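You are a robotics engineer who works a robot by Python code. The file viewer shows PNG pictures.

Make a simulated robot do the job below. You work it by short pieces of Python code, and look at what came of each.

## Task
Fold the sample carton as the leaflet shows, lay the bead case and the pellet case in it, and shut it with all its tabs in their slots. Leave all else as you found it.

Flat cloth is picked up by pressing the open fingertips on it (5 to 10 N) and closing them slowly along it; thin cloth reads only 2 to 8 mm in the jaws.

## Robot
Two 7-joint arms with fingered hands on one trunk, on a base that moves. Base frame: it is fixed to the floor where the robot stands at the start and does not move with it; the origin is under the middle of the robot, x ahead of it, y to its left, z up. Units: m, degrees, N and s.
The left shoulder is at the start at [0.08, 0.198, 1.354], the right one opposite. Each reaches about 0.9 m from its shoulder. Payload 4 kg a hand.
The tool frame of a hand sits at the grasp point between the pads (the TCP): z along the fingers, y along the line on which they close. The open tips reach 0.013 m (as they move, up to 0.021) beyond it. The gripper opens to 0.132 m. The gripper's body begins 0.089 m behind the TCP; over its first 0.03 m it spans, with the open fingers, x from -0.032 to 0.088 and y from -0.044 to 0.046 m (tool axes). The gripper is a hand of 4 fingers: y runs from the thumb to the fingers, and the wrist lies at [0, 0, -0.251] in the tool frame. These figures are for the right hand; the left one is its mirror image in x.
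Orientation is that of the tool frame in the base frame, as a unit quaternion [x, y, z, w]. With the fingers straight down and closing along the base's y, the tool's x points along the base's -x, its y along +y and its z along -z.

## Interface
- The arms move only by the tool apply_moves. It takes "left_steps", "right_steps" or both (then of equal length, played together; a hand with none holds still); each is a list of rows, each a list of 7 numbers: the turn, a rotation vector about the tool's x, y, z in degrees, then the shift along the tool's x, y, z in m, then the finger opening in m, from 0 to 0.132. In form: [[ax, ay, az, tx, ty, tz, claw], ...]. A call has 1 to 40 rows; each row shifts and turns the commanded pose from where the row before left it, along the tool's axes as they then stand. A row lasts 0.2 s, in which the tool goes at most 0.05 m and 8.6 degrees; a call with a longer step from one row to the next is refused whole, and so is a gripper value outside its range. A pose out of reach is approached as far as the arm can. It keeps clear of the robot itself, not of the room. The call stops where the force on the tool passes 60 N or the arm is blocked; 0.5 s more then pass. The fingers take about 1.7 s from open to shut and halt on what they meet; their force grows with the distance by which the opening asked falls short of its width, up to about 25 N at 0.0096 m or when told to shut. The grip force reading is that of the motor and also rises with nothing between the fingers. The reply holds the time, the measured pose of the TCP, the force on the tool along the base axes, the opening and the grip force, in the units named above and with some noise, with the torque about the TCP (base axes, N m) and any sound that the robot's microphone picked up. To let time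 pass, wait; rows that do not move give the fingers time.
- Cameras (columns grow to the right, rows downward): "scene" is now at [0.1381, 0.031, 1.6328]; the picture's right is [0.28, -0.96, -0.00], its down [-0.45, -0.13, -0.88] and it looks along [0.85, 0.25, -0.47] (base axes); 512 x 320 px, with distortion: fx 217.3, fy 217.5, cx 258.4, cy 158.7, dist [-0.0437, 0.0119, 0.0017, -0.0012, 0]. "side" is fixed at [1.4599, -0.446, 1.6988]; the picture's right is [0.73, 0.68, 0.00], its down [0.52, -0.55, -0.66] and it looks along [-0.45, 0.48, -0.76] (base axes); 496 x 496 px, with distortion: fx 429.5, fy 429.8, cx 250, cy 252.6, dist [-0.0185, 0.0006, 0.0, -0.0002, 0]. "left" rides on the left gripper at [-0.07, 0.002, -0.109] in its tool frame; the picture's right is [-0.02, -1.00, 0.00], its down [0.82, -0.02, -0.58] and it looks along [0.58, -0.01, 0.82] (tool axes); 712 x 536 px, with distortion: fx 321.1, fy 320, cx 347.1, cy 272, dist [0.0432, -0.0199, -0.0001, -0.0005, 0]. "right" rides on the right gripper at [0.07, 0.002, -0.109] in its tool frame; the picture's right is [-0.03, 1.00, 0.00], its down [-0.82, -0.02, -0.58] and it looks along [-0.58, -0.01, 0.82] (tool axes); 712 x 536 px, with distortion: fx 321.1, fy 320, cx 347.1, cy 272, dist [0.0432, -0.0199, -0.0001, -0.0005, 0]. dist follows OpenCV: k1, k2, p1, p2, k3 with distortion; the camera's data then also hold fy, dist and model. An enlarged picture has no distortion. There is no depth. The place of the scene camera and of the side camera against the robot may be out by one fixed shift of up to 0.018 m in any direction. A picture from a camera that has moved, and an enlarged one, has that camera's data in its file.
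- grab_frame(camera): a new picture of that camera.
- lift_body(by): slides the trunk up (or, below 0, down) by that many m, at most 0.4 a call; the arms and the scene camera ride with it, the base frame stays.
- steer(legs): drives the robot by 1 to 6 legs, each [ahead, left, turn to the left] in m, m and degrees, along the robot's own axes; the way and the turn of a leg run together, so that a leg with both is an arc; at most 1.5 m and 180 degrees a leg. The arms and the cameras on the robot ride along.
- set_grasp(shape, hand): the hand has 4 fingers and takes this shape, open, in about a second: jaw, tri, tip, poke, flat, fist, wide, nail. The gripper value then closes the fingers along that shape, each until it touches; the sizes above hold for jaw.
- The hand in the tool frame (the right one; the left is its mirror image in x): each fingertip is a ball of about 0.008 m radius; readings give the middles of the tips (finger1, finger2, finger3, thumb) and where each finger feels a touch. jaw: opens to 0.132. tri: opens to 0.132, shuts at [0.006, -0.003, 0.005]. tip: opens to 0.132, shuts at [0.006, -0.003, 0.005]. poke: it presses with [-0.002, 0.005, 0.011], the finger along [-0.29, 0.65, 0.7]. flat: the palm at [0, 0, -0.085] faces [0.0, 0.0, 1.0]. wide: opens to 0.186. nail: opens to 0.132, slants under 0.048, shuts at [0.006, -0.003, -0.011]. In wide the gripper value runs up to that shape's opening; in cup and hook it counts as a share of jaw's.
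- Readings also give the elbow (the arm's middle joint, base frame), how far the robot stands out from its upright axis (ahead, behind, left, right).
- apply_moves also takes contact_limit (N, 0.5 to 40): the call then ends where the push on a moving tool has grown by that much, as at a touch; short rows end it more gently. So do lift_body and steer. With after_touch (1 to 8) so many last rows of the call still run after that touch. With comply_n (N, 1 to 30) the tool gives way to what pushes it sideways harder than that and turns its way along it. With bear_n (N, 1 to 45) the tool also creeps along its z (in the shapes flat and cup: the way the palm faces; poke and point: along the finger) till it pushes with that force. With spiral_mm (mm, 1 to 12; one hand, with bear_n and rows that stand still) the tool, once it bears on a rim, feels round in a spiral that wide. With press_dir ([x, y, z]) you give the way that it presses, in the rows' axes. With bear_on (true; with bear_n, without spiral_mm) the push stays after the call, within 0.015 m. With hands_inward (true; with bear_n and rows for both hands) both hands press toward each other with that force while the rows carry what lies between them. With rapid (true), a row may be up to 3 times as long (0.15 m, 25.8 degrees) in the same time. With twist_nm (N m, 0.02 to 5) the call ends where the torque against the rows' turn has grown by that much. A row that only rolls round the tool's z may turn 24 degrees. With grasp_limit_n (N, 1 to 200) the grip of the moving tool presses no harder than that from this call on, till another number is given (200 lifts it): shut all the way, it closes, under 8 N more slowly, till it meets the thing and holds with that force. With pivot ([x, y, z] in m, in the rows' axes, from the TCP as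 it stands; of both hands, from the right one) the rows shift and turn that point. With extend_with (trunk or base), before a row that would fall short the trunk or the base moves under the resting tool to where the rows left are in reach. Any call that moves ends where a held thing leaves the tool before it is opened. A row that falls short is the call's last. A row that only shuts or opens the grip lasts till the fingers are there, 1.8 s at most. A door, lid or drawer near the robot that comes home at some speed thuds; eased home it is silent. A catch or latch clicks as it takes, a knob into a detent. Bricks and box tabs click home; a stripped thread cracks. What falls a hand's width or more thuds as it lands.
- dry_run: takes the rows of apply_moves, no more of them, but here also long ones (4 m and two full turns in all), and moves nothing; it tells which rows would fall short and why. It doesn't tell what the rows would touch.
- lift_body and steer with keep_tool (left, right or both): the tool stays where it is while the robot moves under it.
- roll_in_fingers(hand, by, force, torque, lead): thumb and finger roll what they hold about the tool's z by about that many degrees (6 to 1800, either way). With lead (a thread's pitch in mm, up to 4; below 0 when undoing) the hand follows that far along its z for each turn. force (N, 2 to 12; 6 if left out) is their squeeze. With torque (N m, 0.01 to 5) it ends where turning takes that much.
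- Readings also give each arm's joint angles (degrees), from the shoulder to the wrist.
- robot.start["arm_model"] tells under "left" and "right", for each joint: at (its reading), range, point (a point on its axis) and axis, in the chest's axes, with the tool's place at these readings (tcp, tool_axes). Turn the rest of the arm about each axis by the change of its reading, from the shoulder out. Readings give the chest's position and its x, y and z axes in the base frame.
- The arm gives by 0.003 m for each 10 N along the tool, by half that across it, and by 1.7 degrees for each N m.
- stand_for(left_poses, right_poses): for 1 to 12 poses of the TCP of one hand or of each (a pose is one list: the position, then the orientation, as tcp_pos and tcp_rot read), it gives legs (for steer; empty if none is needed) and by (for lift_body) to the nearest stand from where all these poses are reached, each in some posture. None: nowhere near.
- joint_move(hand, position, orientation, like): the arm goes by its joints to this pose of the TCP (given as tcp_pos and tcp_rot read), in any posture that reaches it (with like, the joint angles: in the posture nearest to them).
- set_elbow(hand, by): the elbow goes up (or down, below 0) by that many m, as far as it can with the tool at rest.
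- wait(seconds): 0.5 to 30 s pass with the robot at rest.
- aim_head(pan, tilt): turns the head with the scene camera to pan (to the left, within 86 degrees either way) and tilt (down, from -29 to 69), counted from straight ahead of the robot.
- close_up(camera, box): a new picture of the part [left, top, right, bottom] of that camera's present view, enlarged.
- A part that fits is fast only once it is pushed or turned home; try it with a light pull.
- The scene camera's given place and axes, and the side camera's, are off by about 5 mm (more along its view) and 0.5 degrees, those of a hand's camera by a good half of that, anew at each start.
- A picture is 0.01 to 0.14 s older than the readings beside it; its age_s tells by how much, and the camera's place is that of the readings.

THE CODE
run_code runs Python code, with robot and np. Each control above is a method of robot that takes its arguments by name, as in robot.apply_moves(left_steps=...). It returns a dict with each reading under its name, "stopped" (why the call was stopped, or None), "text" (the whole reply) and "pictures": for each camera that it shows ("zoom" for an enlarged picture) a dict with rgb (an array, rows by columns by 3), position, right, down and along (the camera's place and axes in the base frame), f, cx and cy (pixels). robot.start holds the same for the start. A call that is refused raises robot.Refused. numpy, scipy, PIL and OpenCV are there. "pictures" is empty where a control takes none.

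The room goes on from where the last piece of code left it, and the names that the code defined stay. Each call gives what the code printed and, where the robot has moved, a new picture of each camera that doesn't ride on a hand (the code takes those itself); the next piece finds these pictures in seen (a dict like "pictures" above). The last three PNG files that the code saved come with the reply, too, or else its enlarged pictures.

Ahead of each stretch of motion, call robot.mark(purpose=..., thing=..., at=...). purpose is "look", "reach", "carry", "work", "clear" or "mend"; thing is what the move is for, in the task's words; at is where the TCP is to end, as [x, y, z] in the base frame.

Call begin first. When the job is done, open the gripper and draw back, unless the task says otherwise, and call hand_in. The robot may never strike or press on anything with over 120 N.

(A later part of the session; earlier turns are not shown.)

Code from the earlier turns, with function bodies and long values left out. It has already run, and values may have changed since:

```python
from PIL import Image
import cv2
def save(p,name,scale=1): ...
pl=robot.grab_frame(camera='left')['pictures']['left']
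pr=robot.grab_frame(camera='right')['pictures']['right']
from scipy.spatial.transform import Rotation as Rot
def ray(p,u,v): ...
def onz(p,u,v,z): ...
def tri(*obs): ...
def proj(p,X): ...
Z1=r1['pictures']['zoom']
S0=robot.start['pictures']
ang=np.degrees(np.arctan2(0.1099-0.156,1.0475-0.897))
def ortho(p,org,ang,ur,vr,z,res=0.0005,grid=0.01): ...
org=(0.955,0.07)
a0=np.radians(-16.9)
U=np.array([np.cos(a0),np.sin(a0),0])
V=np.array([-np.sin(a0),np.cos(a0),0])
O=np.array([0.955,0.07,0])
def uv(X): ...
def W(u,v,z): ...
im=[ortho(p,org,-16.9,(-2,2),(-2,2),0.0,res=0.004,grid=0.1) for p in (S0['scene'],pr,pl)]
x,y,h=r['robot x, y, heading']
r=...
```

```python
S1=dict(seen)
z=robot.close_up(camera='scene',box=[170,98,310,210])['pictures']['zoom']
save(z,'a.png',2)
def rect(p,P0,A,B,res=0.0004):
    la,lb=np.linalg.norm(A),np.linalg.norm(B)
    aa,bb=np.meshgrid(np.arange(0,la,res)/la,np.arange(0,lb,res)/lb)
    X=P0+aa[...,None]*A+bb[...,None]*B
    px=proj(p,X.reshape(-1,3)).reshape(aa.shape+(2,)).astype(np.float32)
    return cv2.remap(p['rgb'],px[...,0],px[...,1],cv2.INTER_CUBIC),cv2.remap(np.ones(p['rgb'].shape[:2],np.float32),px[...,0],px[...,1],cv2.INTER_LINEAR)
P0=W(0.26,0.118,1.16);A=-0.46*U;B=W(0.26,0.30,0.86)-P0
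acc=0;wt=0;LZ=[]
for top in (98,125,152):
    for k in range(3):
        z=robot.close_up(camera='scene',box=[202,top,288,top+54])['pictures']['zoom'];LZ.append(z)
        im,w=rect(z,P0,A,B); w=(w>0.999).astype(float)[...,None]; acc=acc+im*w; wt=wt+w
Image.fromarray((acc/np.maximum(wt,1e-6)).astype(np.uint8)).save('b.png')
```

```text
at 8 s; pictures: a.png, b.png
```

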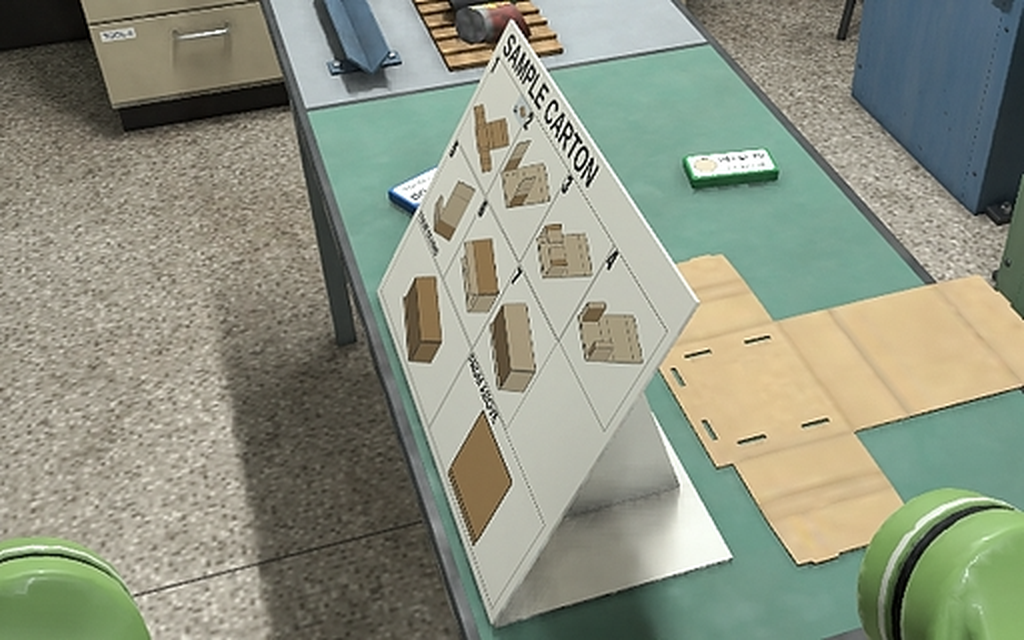

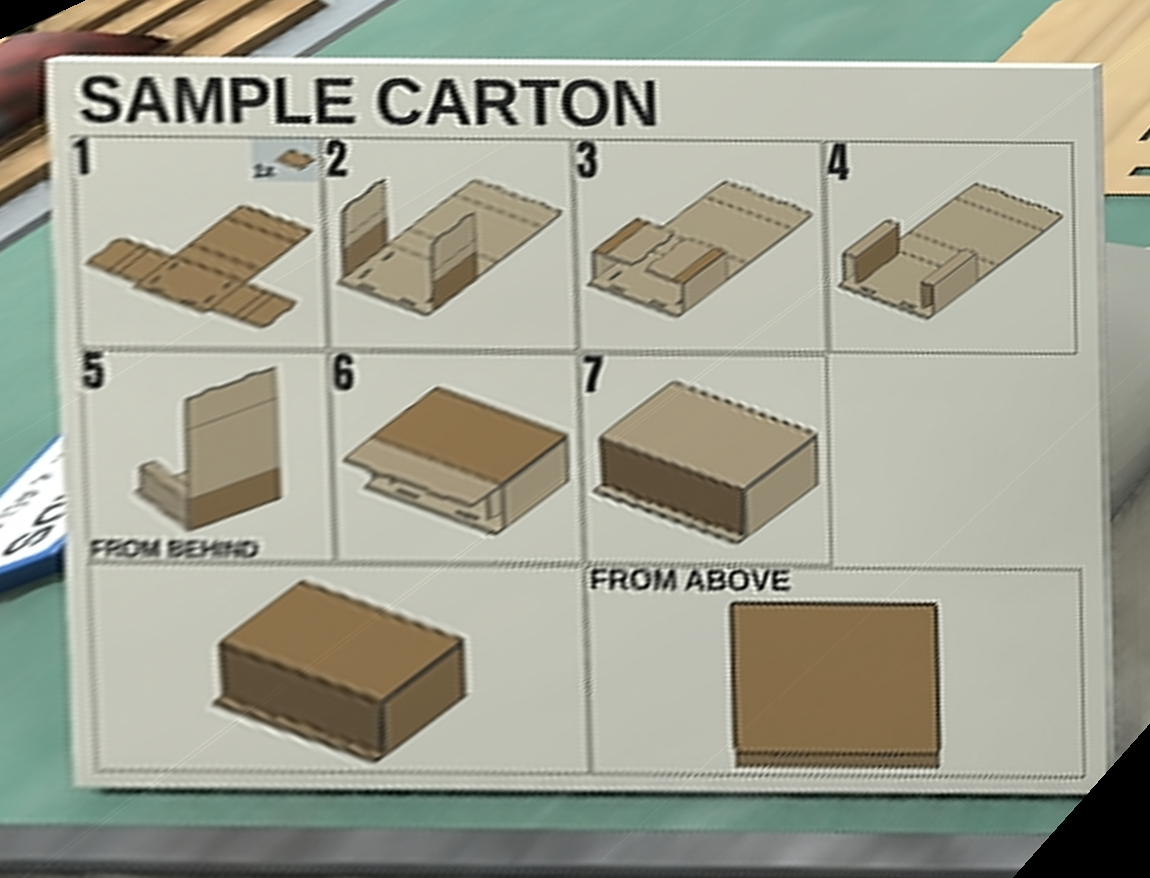

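```python
AM=robot.start['arm_model']
def fk(hand,q):
    m=AM[hand];R=np.eye(3);t=np.zeros(3);pts=[];axs=[]
    for i in range(7):
        p=R@np.array(m['point'][i])+t;a=R@np.array(m['axis'][i]);a/=np.linalg.norm(a)
        pts.append(p);axs.append(a)
        Ri=Rot.from_rotvec(a*np.radians(q[i]-m['at'][i])).as_matrix()
        R=Ri@R;t=Ri@(t-p)+p
    return R@np.array(m['tcp'])+t,R@np.array(m['tool_axes']).T,np.array(pts),np.array(axs)
def ik(hand,P,Rg,q0,it=60):
    q=np.array(q0,float);rg=np.array(AM[hand]['range'])
    for k in range(it):
        p,R,pts,axs=fk(hand,q)
        e=np.r_[P-p,0.3*Rot.from_matrix(Rg@R.T).as_rotvec()]
        if np.linalg.norm(e)<2e-4 and k>5: break
        J=np.vstack([np.cross(axs,p-pts).T,0.3*axs.T])
        mid=rg.mean(1);half=(rg[:,1]-rg[:,0])/2;s=(q-mid)/half
        w=1/(1+20*np.abs(s)**8)
        Jw=J*w;Ji=w[:,None]*J.T@np.linalg.inv(Jw@J.T+1e-4*np.eye(6))
        dq=Ji@e+(np.eye(7)-Ji@J)@(-0.05*s**5)
        dq*=min(1,0.3/np.abs(dq).max())
        q=np.clip(q+np.degrees(dq),rg[:,0]+1,rg[:,1]-1)
    return q,np.linalg.norm(e)
print(fk('left',r['left_joint angles'])[0],fk('right',r['right_joint angles'])[0])
for h in ('left','right'):
    p=np.array(AM[h]['point']);print(np.linalg.norm(np.diff(p,axis=0),axis=1))
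    a=np.array(AM[h]['axis']);print(np.degrees(np.arccos(np.clip((a[1:]*a[:-1]).sum(1),-1,1))))
z=robot.close_up(camera='side',box=[170,0,253,130])['pictures']['zoom'];save(z,'a.png',2)
z=robot.close_up(camera='side',box=[280,20,363,110])['pictures']['zoom'];save(z,'b.png',2)
```

```text
[ 0.3914  0.2351 -0.3916] [ 0.4383 -0.1285 -0.3917]
[0.1    0.1679 0.1718 0.104  0.2075 0.07  ]
[89.9982  0.6677  0.6677 90.0014 59.9857 59.9898]
[0.1001 0.168  0.1717 0.1041 0.2075 0.07  ]
[90.0017  0.2104  0.2104 89.9959 59.986  59.989 ]
at 8 s; pictures: a.png, b.png
```

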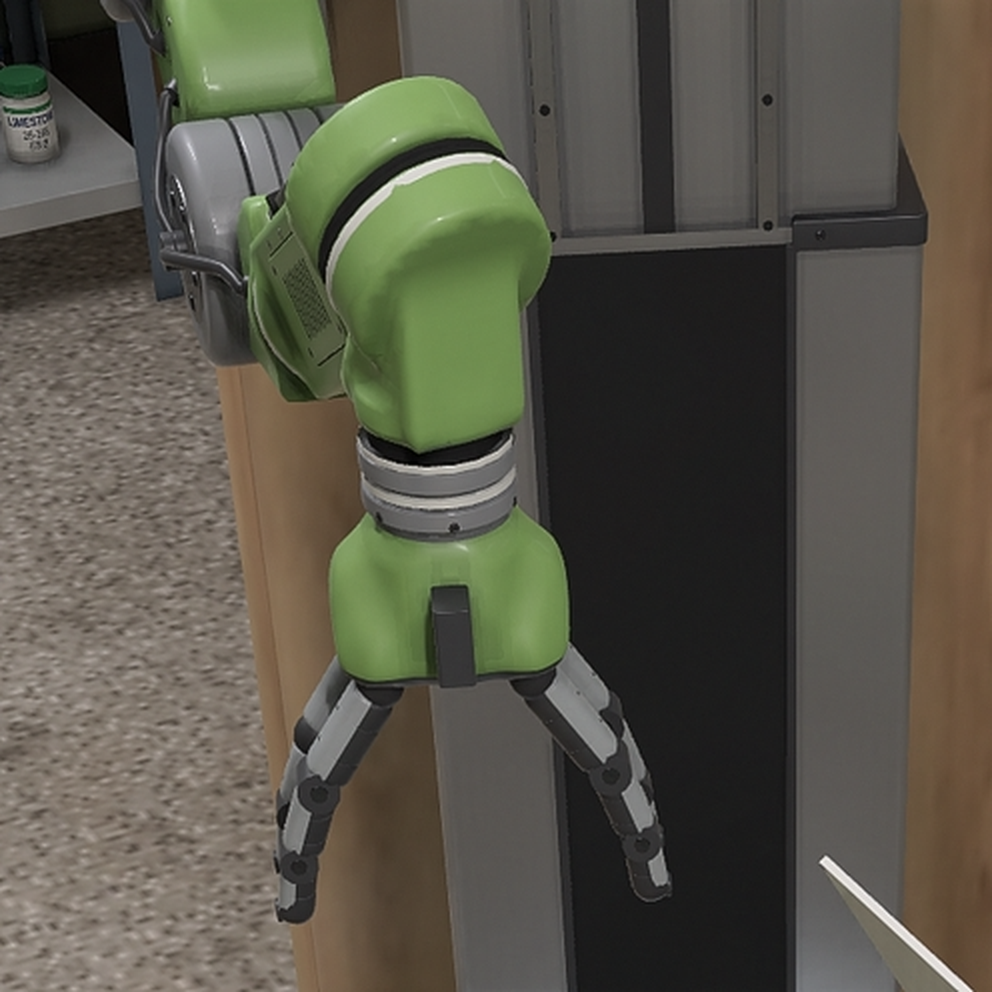

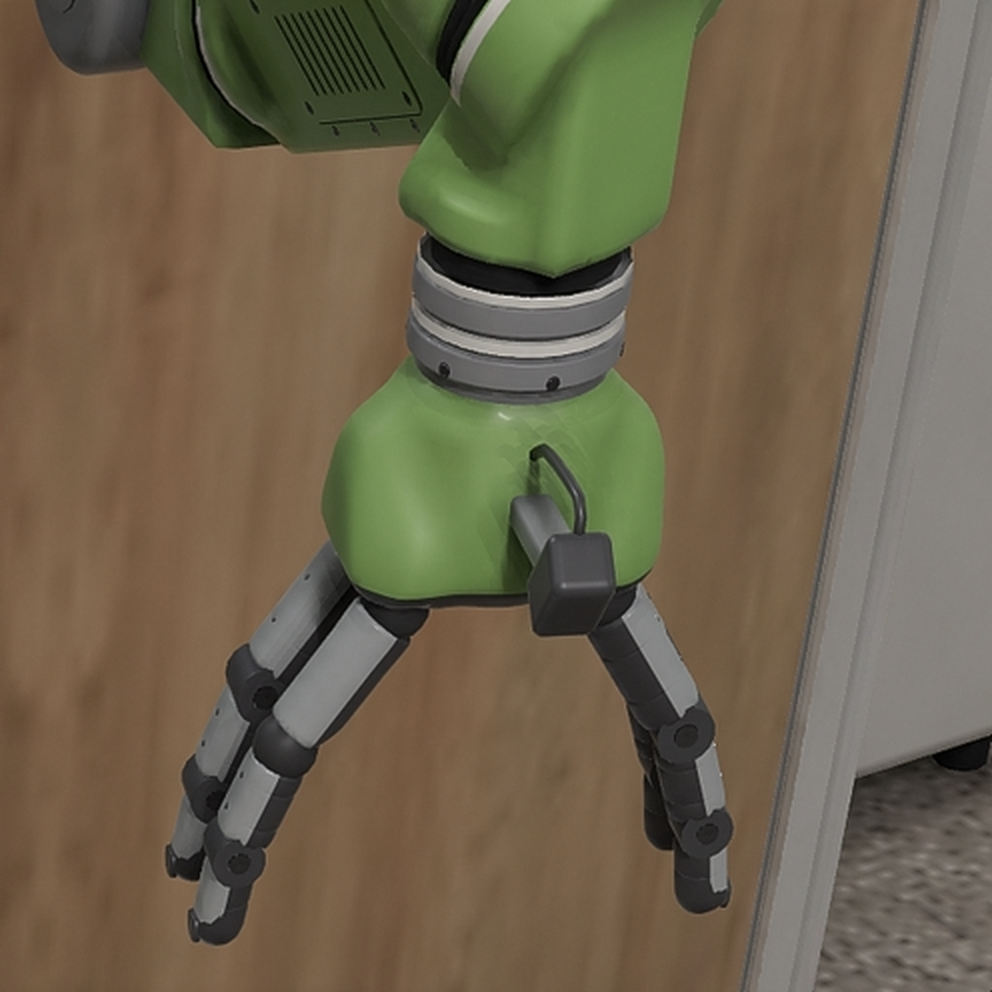

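```python
Zh=np.array([0,0,1.])
def Rt(hand,pitch=0,lean=0,yaw=0,roll=0):
    """orientation in table frame (u,v,z); camera away from robot; pitch: fingers point to +v; lean: wrist leans to +u"""
    R0=np.array([[0,1,0],[1,0,0],[0,0,-1.]]).T if hand=='right' else np.array([[0,-1,0],[-1,0,0],[0,0,-1.]]).T
    return (Rot.from_euler('z',yaw,degrees=True)*Rot.from_euler('y',lean,degrees=True)*Rot.from_euler('x',pitch,degrees=True)).as_matrix()@R0@Rot.from_euler('z',roll,degrees=True).as_matrix()
C=np.array([[0,1,0],[-1,0,0],[0,0,1.]]) # table -> chest
qL=r['left_joint angles'];qR=r['right_joint angles']
qR2=list(qR);qR2[6]-=180
tests=[('right',(0.19,0,0.88),Rt('right',0,10)),('right',(0.08,0,0.99),Rt('right',0,10)),('right',(0.02,0,0.93),Rt('right',0,0)),('right',(0.06,0,0.89),Rt('right',0,0)),
('right',(-0.07,-0.04,0.885),Rt('right',45,10)),('right',(0.33,-0.13,0.885),Rt('right',0,0)),('right',(0.40,0.19,0.885),Rt('right',0,0,25)),('right',(0.0,-0.27,0.87),Rt('right',0,0,0)),
('left',(-0.2,0,0.88),Rt('left',0,-10)),('left',(-0.03,0,0.93),Rt('left',0,0)),('left',(0.065,-0.04,0.885),Rt('left',45,-10))]
for ur,vr,cz in [(0.05,-0.55,1.35),(0.05,-0.62,1.35),(0.05,-0.68,1.35),(0.05,-0.62,1.42),(0.05,-0.62,1.25)]:
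    print(ur,vr,cz)
    for h,p,R in tests:
        q,e=ik(h,C@(np.array(p)-[ur,vr,cz]),C@R,qL if h=='left' else qR2,150)
        print('  ',h,p,np.round(q).astype(int),round(e,4))
```

```text
0.05 -0.55 1.35
   right (0.19, 0, 0.88) [  -2   33  -17   94  136  141 -139] 0.0001
   right (0.08, 0, 0.99) [ -15   14   42   62  125  154 -136] 0.0001
   right (0.02, 0, 0.93) [ -26   43  -14   83  120  147 -124] 0.0001
   right (0.06, 0, 0.89) [ -22   40  -17   85  127  138 -121] 0.0001
   right (-0.07, -0.04, 0.885) [-49  15 -15 105 128  81 -58] 0.0
   right (0.33, -0.13, 0.885) [  14  -21   50   81  124  143 -160] 0.0002
   right (0.4, 0.19, 0.885) [  13   75  -17   20  155   88 -153] 0.057
   right (0.0, -0.27, 0.87) [ -51  -13   24  104  116  152 -103] 0.0002
   left (-0.2, 0, 0.88) [  12    9   40   53   57 -130  128] 0.0
   left (-0.03, 0, 0.93) [ -14    4   65   33   45 -127  149] 0.0001
   left (0.065, -0.04, 0.885) [-36 -13  16 101   0 -74 153] 0.0002
0.05 -0.62 1.35
   right (0.19, 0, 0.88) [  -2   45  -15   71  146  125 -131] 0.0001
   right (0.08, 0, 0.99) [ -13   50   -9   75  130  149 -133] 0.0002
   right (0.02, 0, 0.93) [ -23   56  -12   57  136  126 -111] 0.0002
   right (0.06, 0, 0.89) [ -19   52  -14   58  139  120 -112] 0.0001
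   right (-0.07, -0.04, 0.885) [-42  23 -15  93 134  74 -61] 0.0001
   right (0.33, -0.13, 0.885) [  11    1   30   80  122  145 -159] 0.0002
   right (0.4, 0.19, 0.885) [  12   78  -17   17  157   84 -150] 0.1148
   right (0.0, -0.27, 0.87) [ -42   -2   17   99  117  151 -110] 0.0002
   left (-0.2, 0, 0.88) [  10   33   16   48   52 -122  123] 0.0001
   left (-0.03, 0, 0.93) [ -12   28   38   33   43 -123  145] 0.0001
   left (0.065, -0.04, 0.885) [-29  -1  13  91   4 -70 145] 0.0001
0.05 -0.68 1.35
   right (0.19, 0, 0.88) [  -1   61   -9   33  159  102 -121] 0.0006
   right (0.08, 0, 0.99) [ -12   66  -13   50  146  125 -120] 0.0002
   right (0.02, 0, 0.93) [ -21   67   -4   24  148  103 -101] 0.0164
   right (0.06, 0, 0.89) [-17  80 -21  16 155  88 -98] 0.016
   right (-0.07, -0.04, 0.885) [-37  32 -15  81 139  67 -62] 0.0002
   right (0.33, -0.13, 0.885) [  10   21   10   78  125  141 -154] 0.0002
   right (0.4, 0.19, 0.885) [  11   60    2   25  155   87 -151] 0.1513
   right (0.0, -0.27, 0.87) [ -37   19  -10  104  118  150 -115] 0.0002
   left (-0.2, 0, 0.88) [  9  69 -11  19  38 -94 107] 0.0017
   left (-0.03, 0, 0.93) [ -11   58    3   29   36 -111  137] 0.0002
   left (0.065, -0.04, 0.885) [-25   9  10  81   5 -66 140] 0.0001
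0.05 -0.62 1.42
   right (0.19, 0, 0.88) [  -2   42   -7   52  157  105 -122] 0.0003
   right (0.08, 0, 0.99) [ -13   48  -13   70  144  129 -121] 0.0001
   right (0.02, 0, 0.93) [ -23   57  -13   42  147  105 -100] 0.0002
   right (0.06, 0, 0.89) [ -19   52   -7   36  150   97 -100] 0.0002
   right (-0.07, -0.04, 0.885) [-42  24 -15  79 135  59 -49] 0.0001
   right (0.33, -0.13, 0.885) [  11   22  -16   98  133  130 -148] 0.0001
   right (0.4, 0.19, 0.885) [  12   54   -1   31  155   88 -151] 0.1275
   right (0.0, -0.27, 0.87) [-42  12 -16 107 133 130 -94] 0.0
   left (-0.2, 0, 0.88) [  10   42   -1   43   43 -104  112] 0.0002
   left (-0.03, 0, 0.93) [ -12   34   17   41   37 -113  139] 0.0001
   left (0.065, -0.04, 0.885) [-29   2   6  83  -4 -56 145] 0.0002
0.05 -0.62 1.25
   right (0.19, 0, 0.88) [  -2   37   11   67  127  152 -148] 0.0002
   right (0.08, 0, 0.99) [ -13   36   45   37  124  156 -139] 0.0001
   right (0.02, 0, 0.93) [ -23   52    7   55  117  151 -130] 0.0002
   right (0.06, 0, 0.89) [ -19   53   -8   68  120  148 -131] 0.0002
   right (-0.07, -0.04, 0.885) [-42  27 -15 107 129  94 -76] 0.0
   right (0.33, -0.13, 0.885) [  11  -18   89   37  126  140 -155] 0.0003
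   right (0.4, 0.19, 0.885) [  12   86  -18   19  153   95 -154] 0.0943
   right (0.0, -0.27, 0.87) [ -42  -27   78   65  114  155 -114] 0.0002
   left (-0.2, 0, 0.88) [  10   26   47   31   60 -134  133] 0.0
   left (-0.03, 0, 0.93) [ -12   29   61   15   48 -132  150] 0.0001
   left (0.065, -0.04, 0.885) [-29  -4  26  97  12 -90 148] 0.0001
at 8 s; pictures: none, as the robot has not moved
```

```python
def leg(a,b):
    th=np.radians(b[2]-a[2]);d=np.array(b[:2])-np.array(a[:2]);h=np.radians(a[2])+th/2
    s=np.sinc(th/2/np.pi);return [(np.cos(h)*d[0]+np.sin(h)*d[1])/s,(-np.sin(h)*d[0]+np.cos(h)*d[1])/s,b[2]-a[2]]
def here(r):
    x,y,h=r['robot x, y, heading'];p=uv([x,y,0]);return [p[0],p[1],h+16.9]
def sim(a,legs):
    a=np.array(a,float);out=[a.copy()]
    for l in legs:
        for k in range(50):
            h=np.radians(a[2]+l[2]/100);a[:2]+=np.array([np.cos(h)*l[0]-np.sin(h)*l[1],np.sin(h)*l[0]+np.cos(h)*l[1]])/50;a[2]+=l[2]/50;out.append(a.copy())
    return np.array(out)
wp=[here(r),[-0.68,-0.42,25],[0.07,-0.54,90]]
legs=[leg(wp[i],wp[i+1]) for i in range(len(wp)-1)];print(np.round(legs,3))
tr=sim(wp[0],legs)
im=np.full((900,900,3),255,np.uint8);px=lambda u,v:(int((u+1.5)*400),int((1.0-v)*400))
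cv2.rectangle(im,px(-0.275,-0.245),px(1.25,0.3),(0,160,0),1);cv2.rectangle(im,px(-0.175,0.09),px(0.24,0.285),(0,0,0),1)
cv2.circle(im,px(-0.26,-0.2),8,(0,0,0),-1);cv2.circle(im,px(-0.26,0.245),8,(0,0,0),-1)
cv2.line(im,px(-1.5,-1.06),px(1,-1.06),(0,0,0),2);cv2.line(im,px(-1.36,0.39),px(-1.4,1.0),(0,0,0),2)
for a in tr[::7].tolist()+[tr[-1]]:
    h=np.radians(a[2]);M=np.array([[np.cos(h),-np.sin(h)],[np.sin(h),np.cos(h)]])
    P=np.array([[.275,.18],[.18,.275],[-.18,.275],[-.275,.18],[-.275,-.18],[-.18,-.275],[.18,-.275],[.275,-.18]])@M.T+a[:2]
    cv2.polylines(im,[np.array([px(*p) for p in P])],True,(0,0,255),1)
    for q in ([0.41,0.236],[0.441,-0.128]): cv2.circle(im,px(*(M@q+a[:2])),34,(255,0,0),1)
Image.fromarray(im).save('a.png')
```

```text
[[ 0.163 -0.883 48.2  ]
 [ 0.319 -0.736 65.   ]]
at 8 s; pictures: a.png
```

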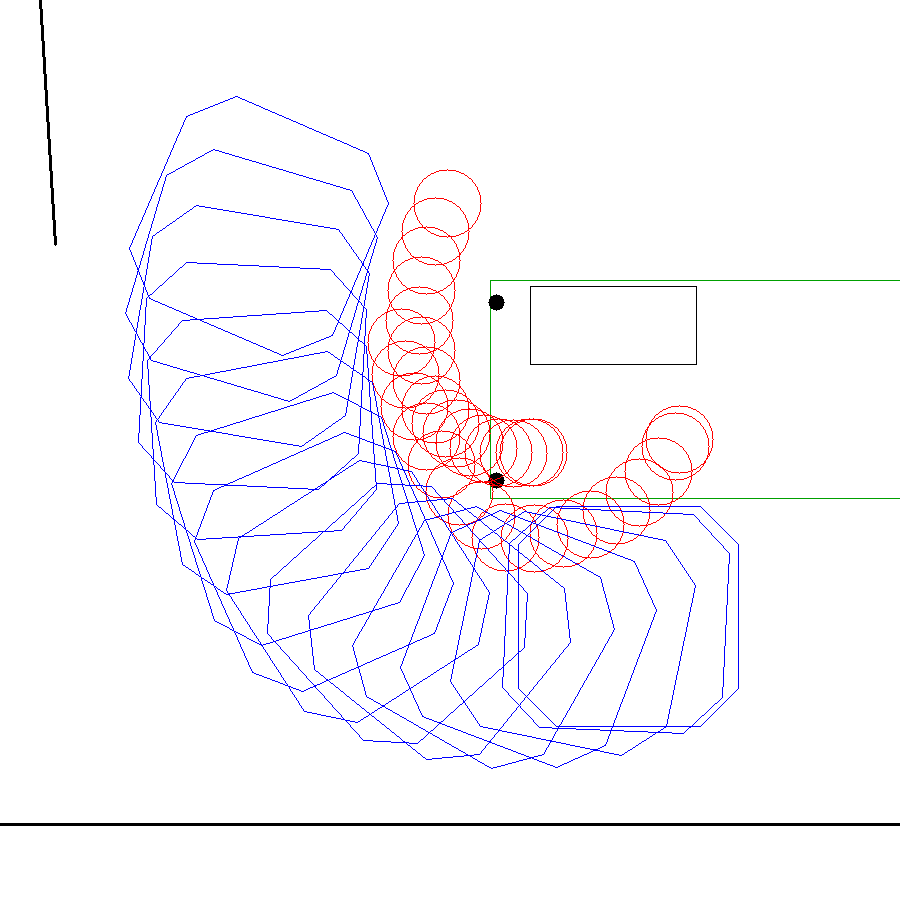

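```python
wp=[here(r),[-0.68,-0.49,25],[0.08,-0.54,90]]
legs=[[float(x) for x in leg(wp[i],wp[i+1])] for i in range(2)]
robot.mark(purpose='reach',thing='sample carton',at=W(0.208,-0.10,0.958).tolist())
r=robot.steer(legs=legs)
print(r['stopped'],here(r))
r=robot.aim_head(pan=4,tilt=58)
print(r['text'])
```

```text
None [np.float64(0.05879009548277616), np.float64(-0.5708631225373786), 89.1]
t: 18.5
left_tcp_pos: [0.7422, -0.0455, 0.9589]
left_tcp_rot: [-0.589, 0.808, -0.001, 0.0]
left_ft_force: [-0.1, 0.5, 0.1]
left_wrist_torque: [0.0, 0.0, -0.01]
left_grip_width: 0.1319
left_grasp_force: 0.0
left_shape: jaw
left_fingertips: [[-0.0185, 0.0742, 0.0048], [0.0174, 0.0743, 0.0057], [0.0182, -0.0733, 0.0054], [-0.0185, -0.0738, 0.0052]]
left_joint angles: [6.8, -43.8, 84.1, 72.5, 60.3, -148.3, 143.5]
left_elbow: [0.6851, -0.3377, 1.1277]
right_tcp_pos: [1.1017, -0.1117, 0.9581]
right_tcp_rot: [-0.59, 0.807, 0.0, -0.001]
right_ft_force: [0.3, -0.4, -0.1]
right_wrist_torque: [-0.01, 0.01, 0.0]
right_grip_width: 0.132
right_grasp_force: 0.1
right_shape: jaw
right_fingertips: [[0.0182, 0.0745, 0.0046], [-0.0175, 0.0738, 0.0051], [-0.018, -0.0742, 0.0044], [0.0179, -0.0738, 0.0054]]
right_joint angles: [-10.9, -21.5, 65.1, 74.5, 105.4, 164.3, 26.3]
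right_elbow: [1.0666, -0.3951, 1.0995]
trunk travel left (down, up): [-0.76, 0.08]
robot x, y, heading: [0.8454, -0.4933, 72.2]
stands out: [0.501, 0.275, 0.319, 0.277]
chest position: [0.8461, -0.4909, 1.3513]
chest axes: [[0.3042, 0.9526, -0.0014], [-0.9526, 0.3042, -0.0002], [0.0002, 0.0014, 1.0]]
head pan, tilt: [4.1, 58.1]
at 18 s; pictures: scene, side
```

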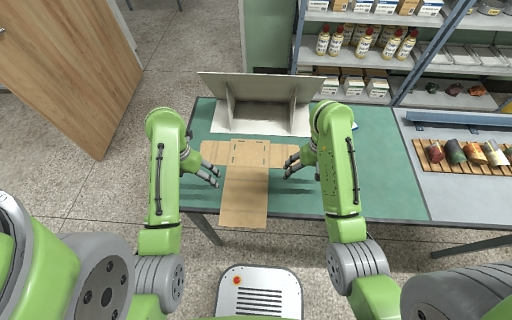

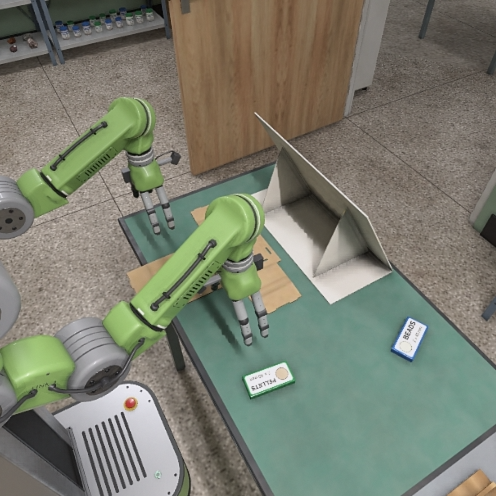

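```python
S2=dict(seen)
pl=robot.grab_frame(camera='left')['pictures']['left']
pr=robot.grab_frame(camera='right')['pictures']['right']
save(pl,'a.png'); save(pr,'b.png',1.5)
z=robot.close_up(camera='side',box=[100,110,300,350])['pictures']['zoom'];save(z,'c.png',2)
```

```text
at 18 s; pictures: a.png, b.png, c.png
```

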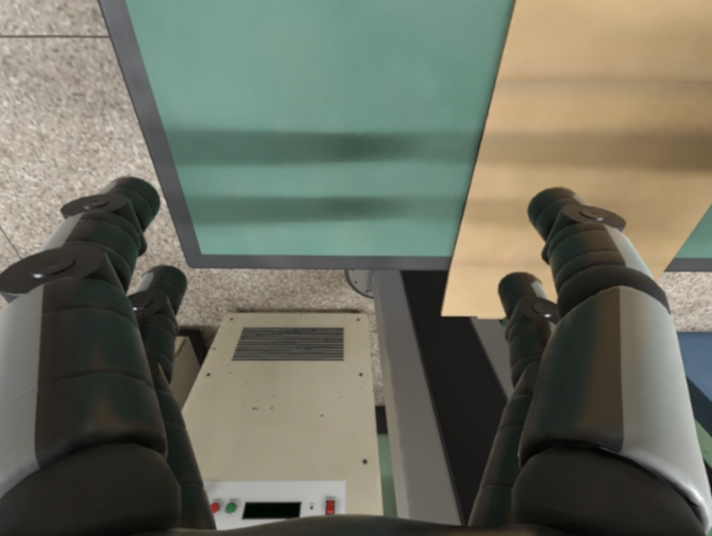

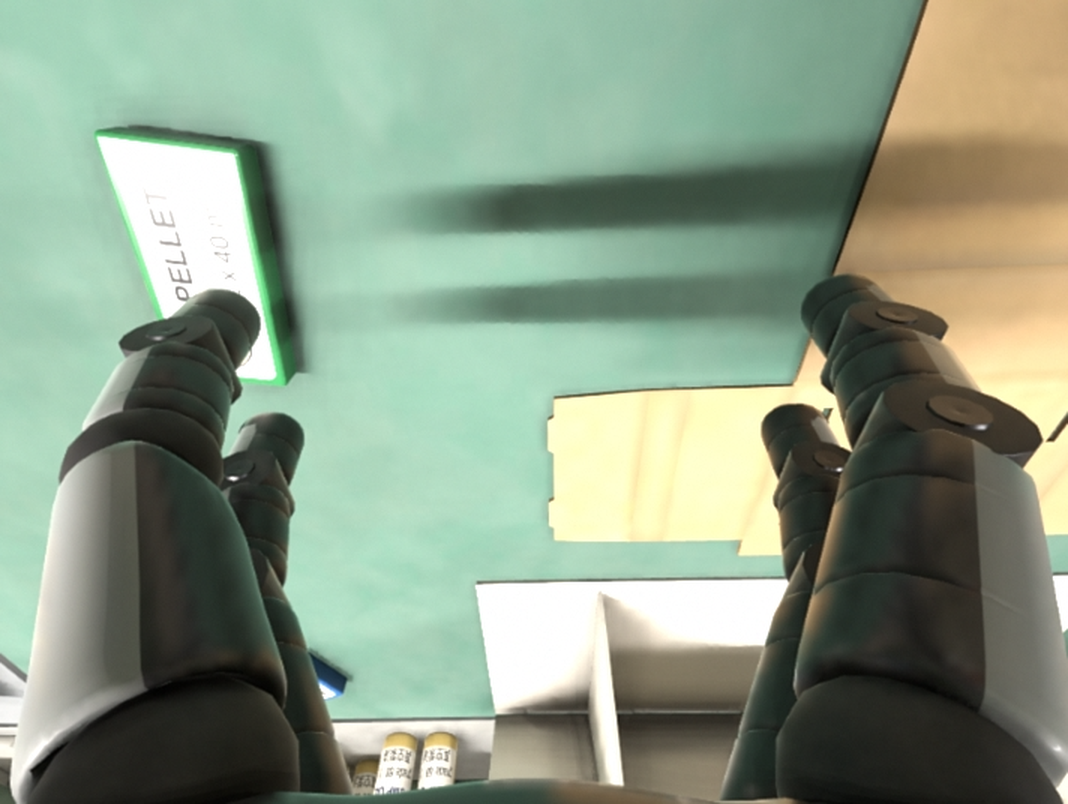

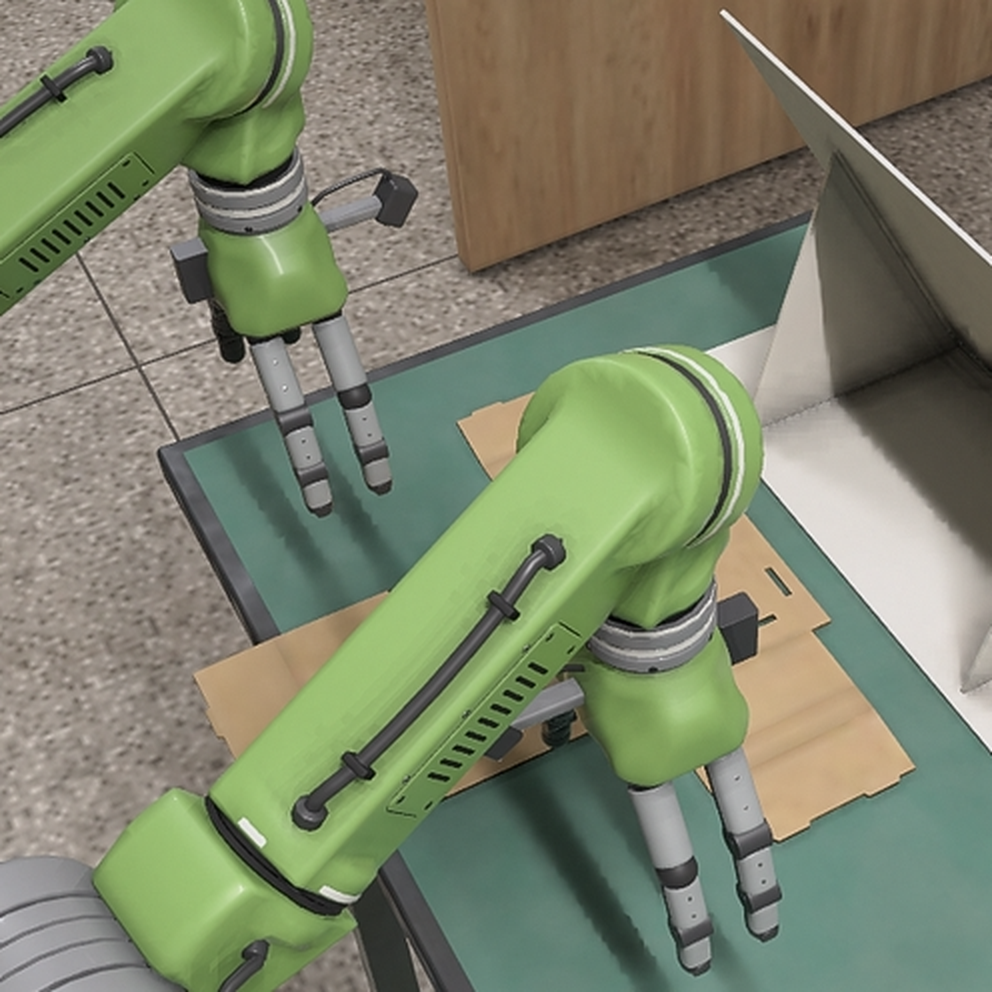

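```python
Image.fromarray(ortho(pr,org,-16.9,(-0.1,0.4),(-0.32,0.14),0.876)).save('a.png')
Image.fromarray(ortho(pl,org,-16.9,(-0.3,0.2),(-0.32,0.14),0.876)).save('b.png')
z=robot.close_up(camera='scene',box=[180,125,320,235])['pictures']['zoom']
Image.fromarray(ortho(z,org,-16.9,(-0.25,0.25),(-0.32,0.14),0.876)).save('c.png')
```

```text
at 18 s; pictures: a.png, b.png, c.png
```

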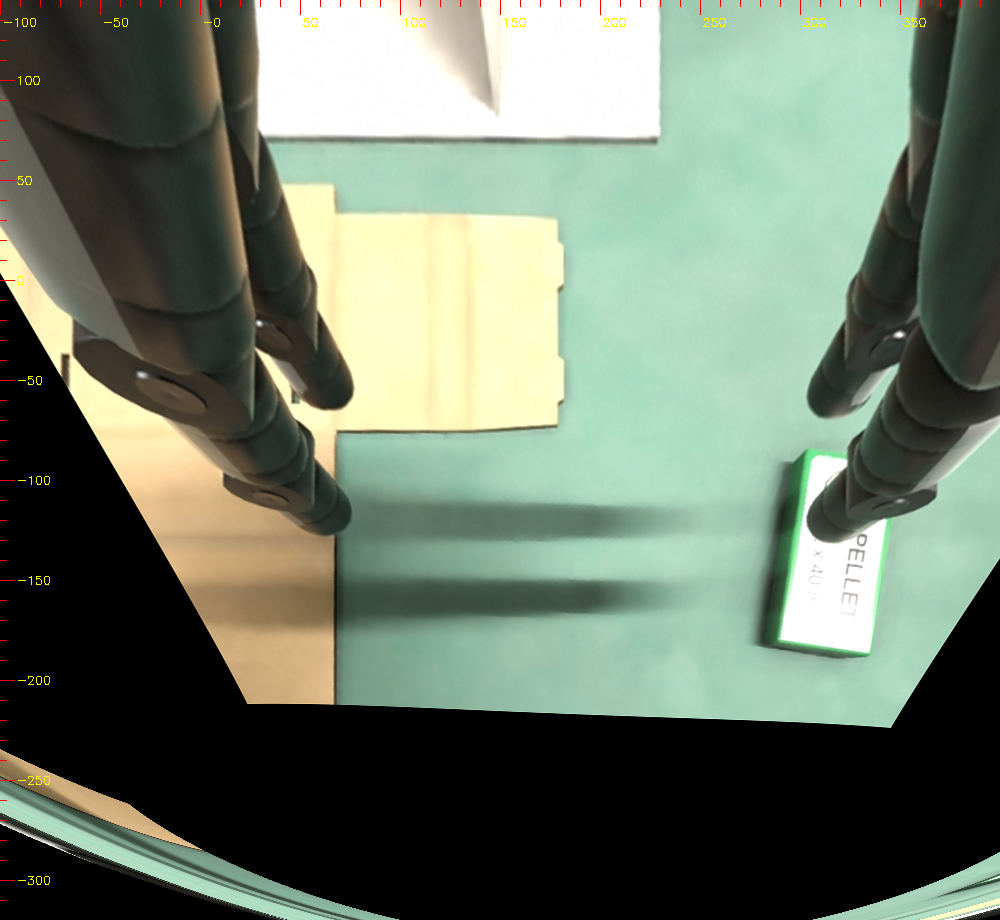

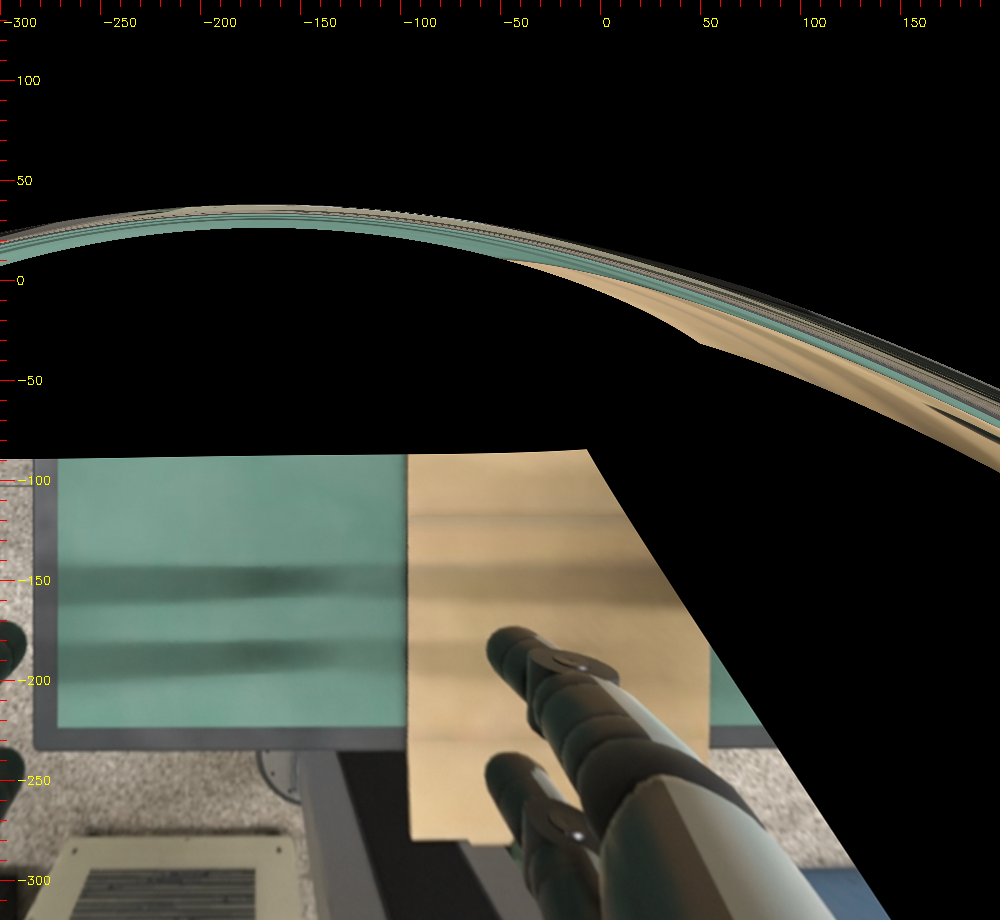

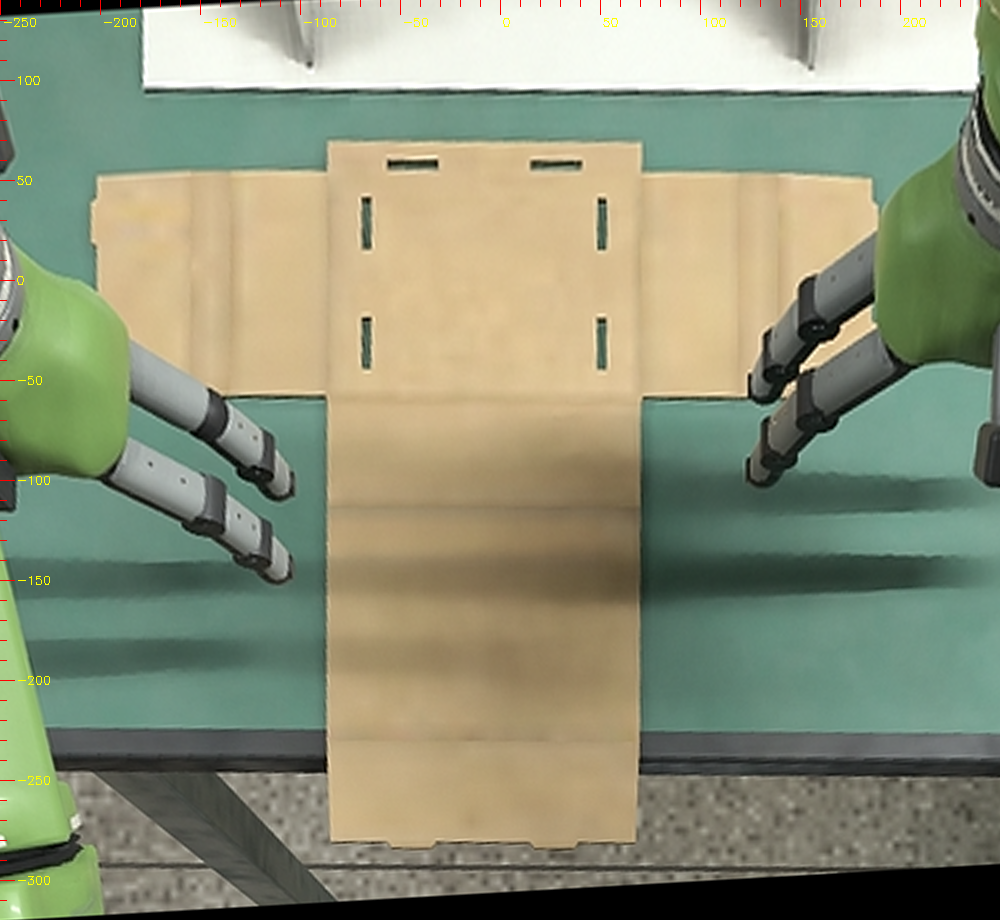

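```python
def pose(r,h): return np.array(r[h+'_tcp_pos']),Rot.from_quat(r[h+'_tcp_rot']).as_matrix()
def tipsW(r,h):
    p,R=pose(r,h);return p+np.array(r[h+'_fingertips'])@R.T
def sphere_outline(p,c,rad=0.008):
    d=c-p['position'];L=np.linalg.norm(d);d/=L;a=np.cross(d,[0.3,0.5,0.8]);a/=np.linalg.norm(a);b=np.cross(d,a)
    t=np.linspace(0,2*np.pi,48)[:,None];rr=rad*np.sqrt(1-(rad/L)**2)
    return proj(p,c-d*rad**2/L+rr*(np.cos(t)*a+np.sin(t)*b))
def tipsheet(p,r,h,s=6,w=45):
    tiles=[]
    for c in tipsW(r,h):
        u,v=proj(p,c)[0];u0,v0=int(u)-w,int(v)-w
        t=cv2.resize(p['rgb'][v0:v0+2*w,u0:u0+2*w],None,fx=s,fy=s,interpolation=cv2.INTER_CUBIC)
        t=(255*(t/255.)**0.6).astype(np.uint8)
        o=(sphere_outline(p,c)-[u0,v0]+0.5)*s-0.5
        cv2.polylines(t,[o.round().astype(np.int32)],True,(255,0,0),1);tiles.append(t);print(h,round(u,1),round(v,1))
    return np.vstack([np.hstack(tiles[:2]),np.hstack(tiles[2:])])
Image.fromarray(tipsheet(pr,r,'right')).save('a.png');Image.fromarray(tipsheet(pl,r,'left')).save('b.png')
for h,p in (('right',pr),('left',pl)):
    P,R=pose(r,h);print(R.T@(p['position']-P),R.T@p['right'],R.T@p['down'],R.T@p['along'])
```

```text
right 541.3 207.1
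right 512.5 282.3
right 178.3 290.5
right 149.2 215.7
left 149.6 203.8
left 177.6 280.0
left 512.1 289.9
left 545.5 214.2
[ 0.0702  0.0036 -0.1088] [-0.0259  0.9997  0.0026] [-0.8165 -0.0196 -0.5769] [-0.5767 -0.0171  0.8168]
[-0.0693  0.0022 -0.1081] [-0.0278 -0.9996  0.0033] [ 0.8171 -0.0246 -0.576 ] [ 0.5759 -0.0134  0.8174]
at 18 s; pictures: a.png, b.png
```

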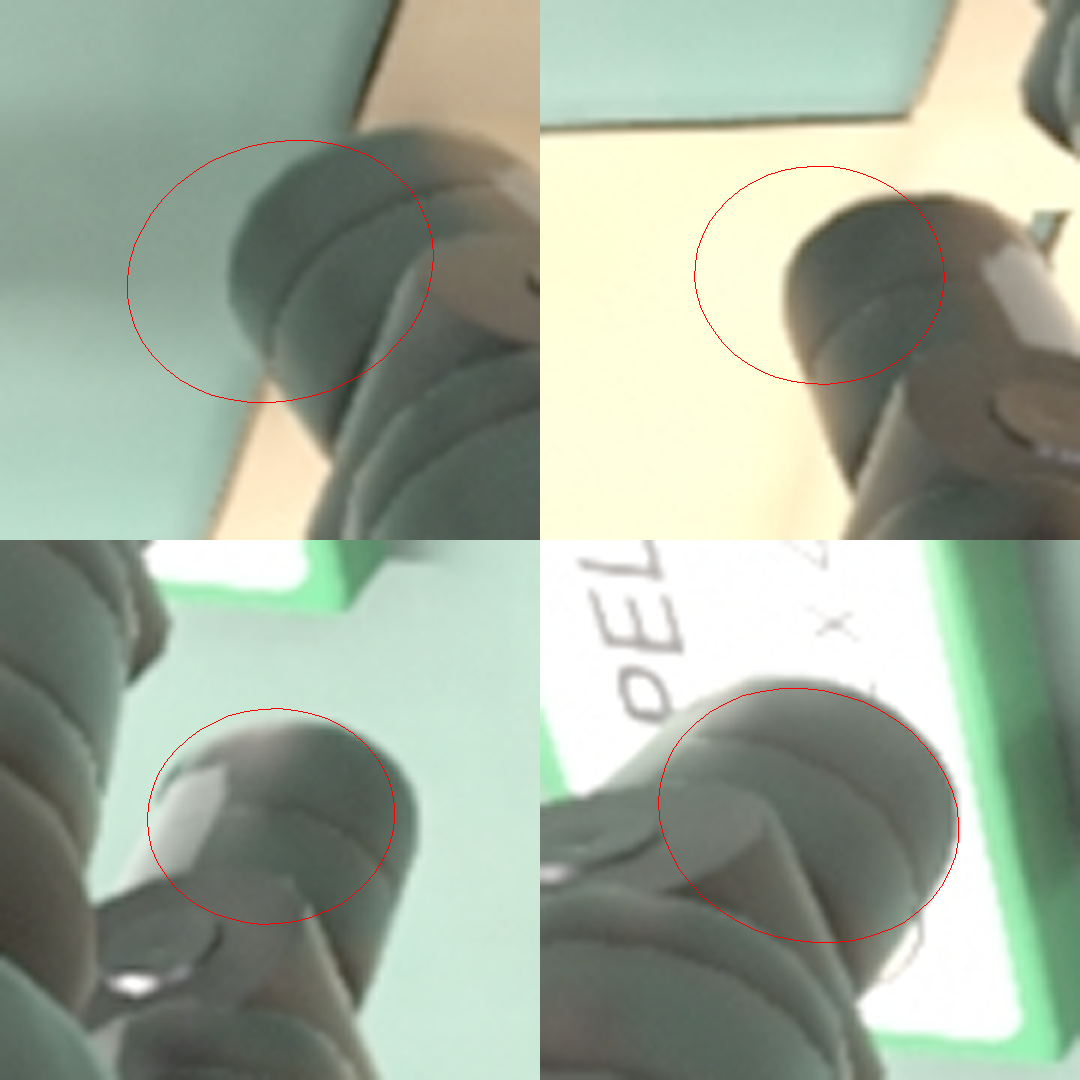

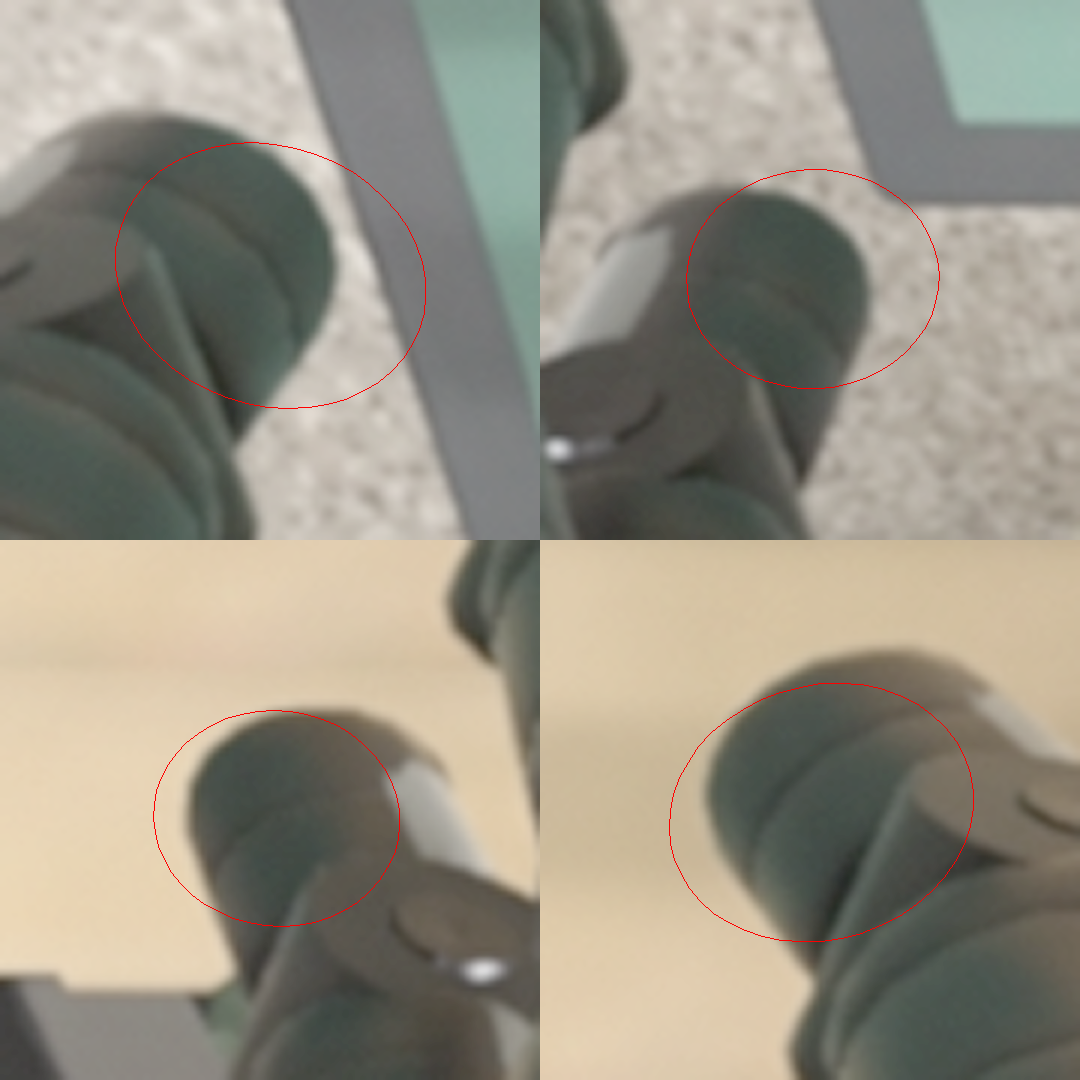

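```python
from scipy.optimize import least_squares
pts={'right':[((496,162),(0,0),[(230,265),(245,208),(280,168),(340,137),(400,127),(240,315)]),((467,237),(540,0),[(785,290),(800,243),(840,212),(900,195),(950,194)]),((133,245),(0,540),[(417,825),(405,778),(370,742),(310,722),(260,725)]),((104,170),(540,540),[(958,820),(940,755),(900,712),(840,683),(780,678),(945,875)])],
'left':[((104,158),(0,0),[(335,265),(320,205),(280,160),(220,127),(150,112),(318,322)]),((132,235),(540,0),[(871,295),(858,245),(820,208),(770,189),(725,186)]),((467,244),(0,540),[(189,805),(200,765),(240,728),(290,710),(340,708)]),((500,169),(540,540),[(708,795),(722,742),(765,693),(825,660),(890,648),(720,845)])]}
TIP={'right':np.array([[.018,.074,.005],[-.018,.074,.005],[-.018,-.074,.005],[.018,-.074,.005]])};TIP['left']=TIP['right']*[-1,1,1]
CAL={}
for h,p in (('right',pr),('left',pl)):
    P,R=pose(r,h)
    c0=np.array([0.07 if h=='right' else -0.07,0.002,-0.109]);A0=R.T@np.array([p['right'],p['down'],p['along']]).T
    cam=dict(p,position=np.zeros(3),right=np.eye(3)[0],down=np.eye(3)[1],along=np.eye(3)[2])
    obs=[]
    for i,((u0,v0),(ox,oy),L) in enumerate(pts[h]):
        for x,y in L: obs.append((i,ray(cam,u0+(x-ox+0.5)/6-0.5,v0+(y-oy+0.5)/6-0.5)[1]))
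    def res(x):
        A=Rot.from_rotvec(x[3:6]).as_matrix()@A0;c=c0+x[:3]
        e=[(np.linalg.norm(np.cross(TIP[h][i]-c,A@d))-0.008-x[6])/0.0002 for i,d in obs]
        return np.r_[e,x[:3]/0.003,x[3:6]/np.radians(0.3),x[6]/0.0005]
    s=least_squares(res,np.zeros(7));print(h,s.x[:3]*1000,np.degrees(s.x[3:6]),s.x[6]*1000,np.round(s.fun[:len(obs)],1))
    CAL[h]=dict(dp=s.x[:3],dr=s.x[3:6],A0=A0,c0=c0)
```

```text
right [-3.6054 -1.3978  4.3566] [0.2637 0.6925 0.0888] -0.22049804223122377 [-0.6  1.2  1.6  1.   0.6 -1.7  1.1  1.  -1.3 -2.7 -1.1  1.5  1.  -0.2 -1.5 -1.6 -1.   0.1  0.7  1.2  1.  -0.8]
left [ 6.0979 -0.6416  6.2155] [ 0.4768 -0.5485  0.1281] -0.08013508316188442 [-0.3  1.1  1.1  0.8  1.2 -2.   1.3  0.9 -0.6 -1.9 -2.3  0.9  1.2 -0.3 -1.2 -0.8 -0.1  0.4  0.2  0.4  0.9 -1. ]
at 18 s; pictures: none, as the robot has not moved
```

```python
HP=[('right',robot.start['pictures']['right']),('left',robot.start['pictures']['left']),('right',pr),('left',pl)]
robot.mark(purpose='reach',thing='sample carton',at=W(0.17,-0.01,0.88).tolist())
r=robot.set_grasp(shape='poke',hand='left')
r=robot.set_grasp(shape='nail',hand='right')
print(r['text'])
p1=robot.grab_frame(camera='left')['pictures']['left'];save(p1,'a.png')
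z1=robot.close_up(camera='side',box=[120,160,203,243])['pictures']['zoom'];save(z1,'b.png',2)
z2=robot.close_up(camera='scene',box=[160,135,246,200])['pictures']['zoom'];save(z2,'c.png',2)
```

```text
t: 21.0
left_tcp_pos: [0.7422, -0.0456, 0.959]
left_tcp_rot: [-0.589, 0.808, -0.001, 0.0]
left_ft_force: [0.7, -0.3, -0.6]
left_wrist_torque: [0.04, 0.02, 0.02]
left_grip_width: 0.0
left_grasp_force: 0.0
left_shape: poke
left_fingertips: [[-0.0172, 0.011, -0.0336], [0.0178, 0.011, -0.0326], [0.0176, -0.011, -0.0332], [-0.0002, 0.0006, 0.0062]]
left_joint angles: [6.8, -43.8, 84.1, 72.5, 60.3, -148.3, 143.5]
left_elbow: [0.6851, -0.3377, 1.1277]
right_tcp_pos: [1.1017, -0.1118, 0.9582]
right_tcp_rot: [-0.59, 0.807, 0.0, -0.001]
right_ft_force: [-0.1, 0.3, 0.2]
right_wrist_torque: [0.02, -0.03, -0.03]
right_grip_width: 0.132
right_grasp_force: 0.0
right_shape: nail
right_fingertips: [[0.0182, 0.0745, 0.0046], [-0.0175, 0.0738, 0.0051], [-0.018, -0.0742, 0.0044], [0.0179, -0.0738, 0.0054]]
right_joint angles: [-10.9, -21.5, 65.1, 74.5, 105.4, 164.3, 26.3]
right_elbow: [1.0666, -0.3951, 1.0995]
trunk travel left (down, up): [-0.76, 0.08]
robot x, y, heading: [0.8454, -0.4933, 72.2]
stands out: [0.501, 0.275, 0.307, 0.277]
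chest position: [0.8461, -0.4909, 1.3513]
chest axes: [[0.3042, 0.9526, -0.0014], [-0.9526, 0.3042, -0.0002], [0.0002, 0.0014, 1.0]]
head pan, tilt: [4.1, 58.1]
at 21 s; pictures: scene, side, a.png, b.png, c.png
```

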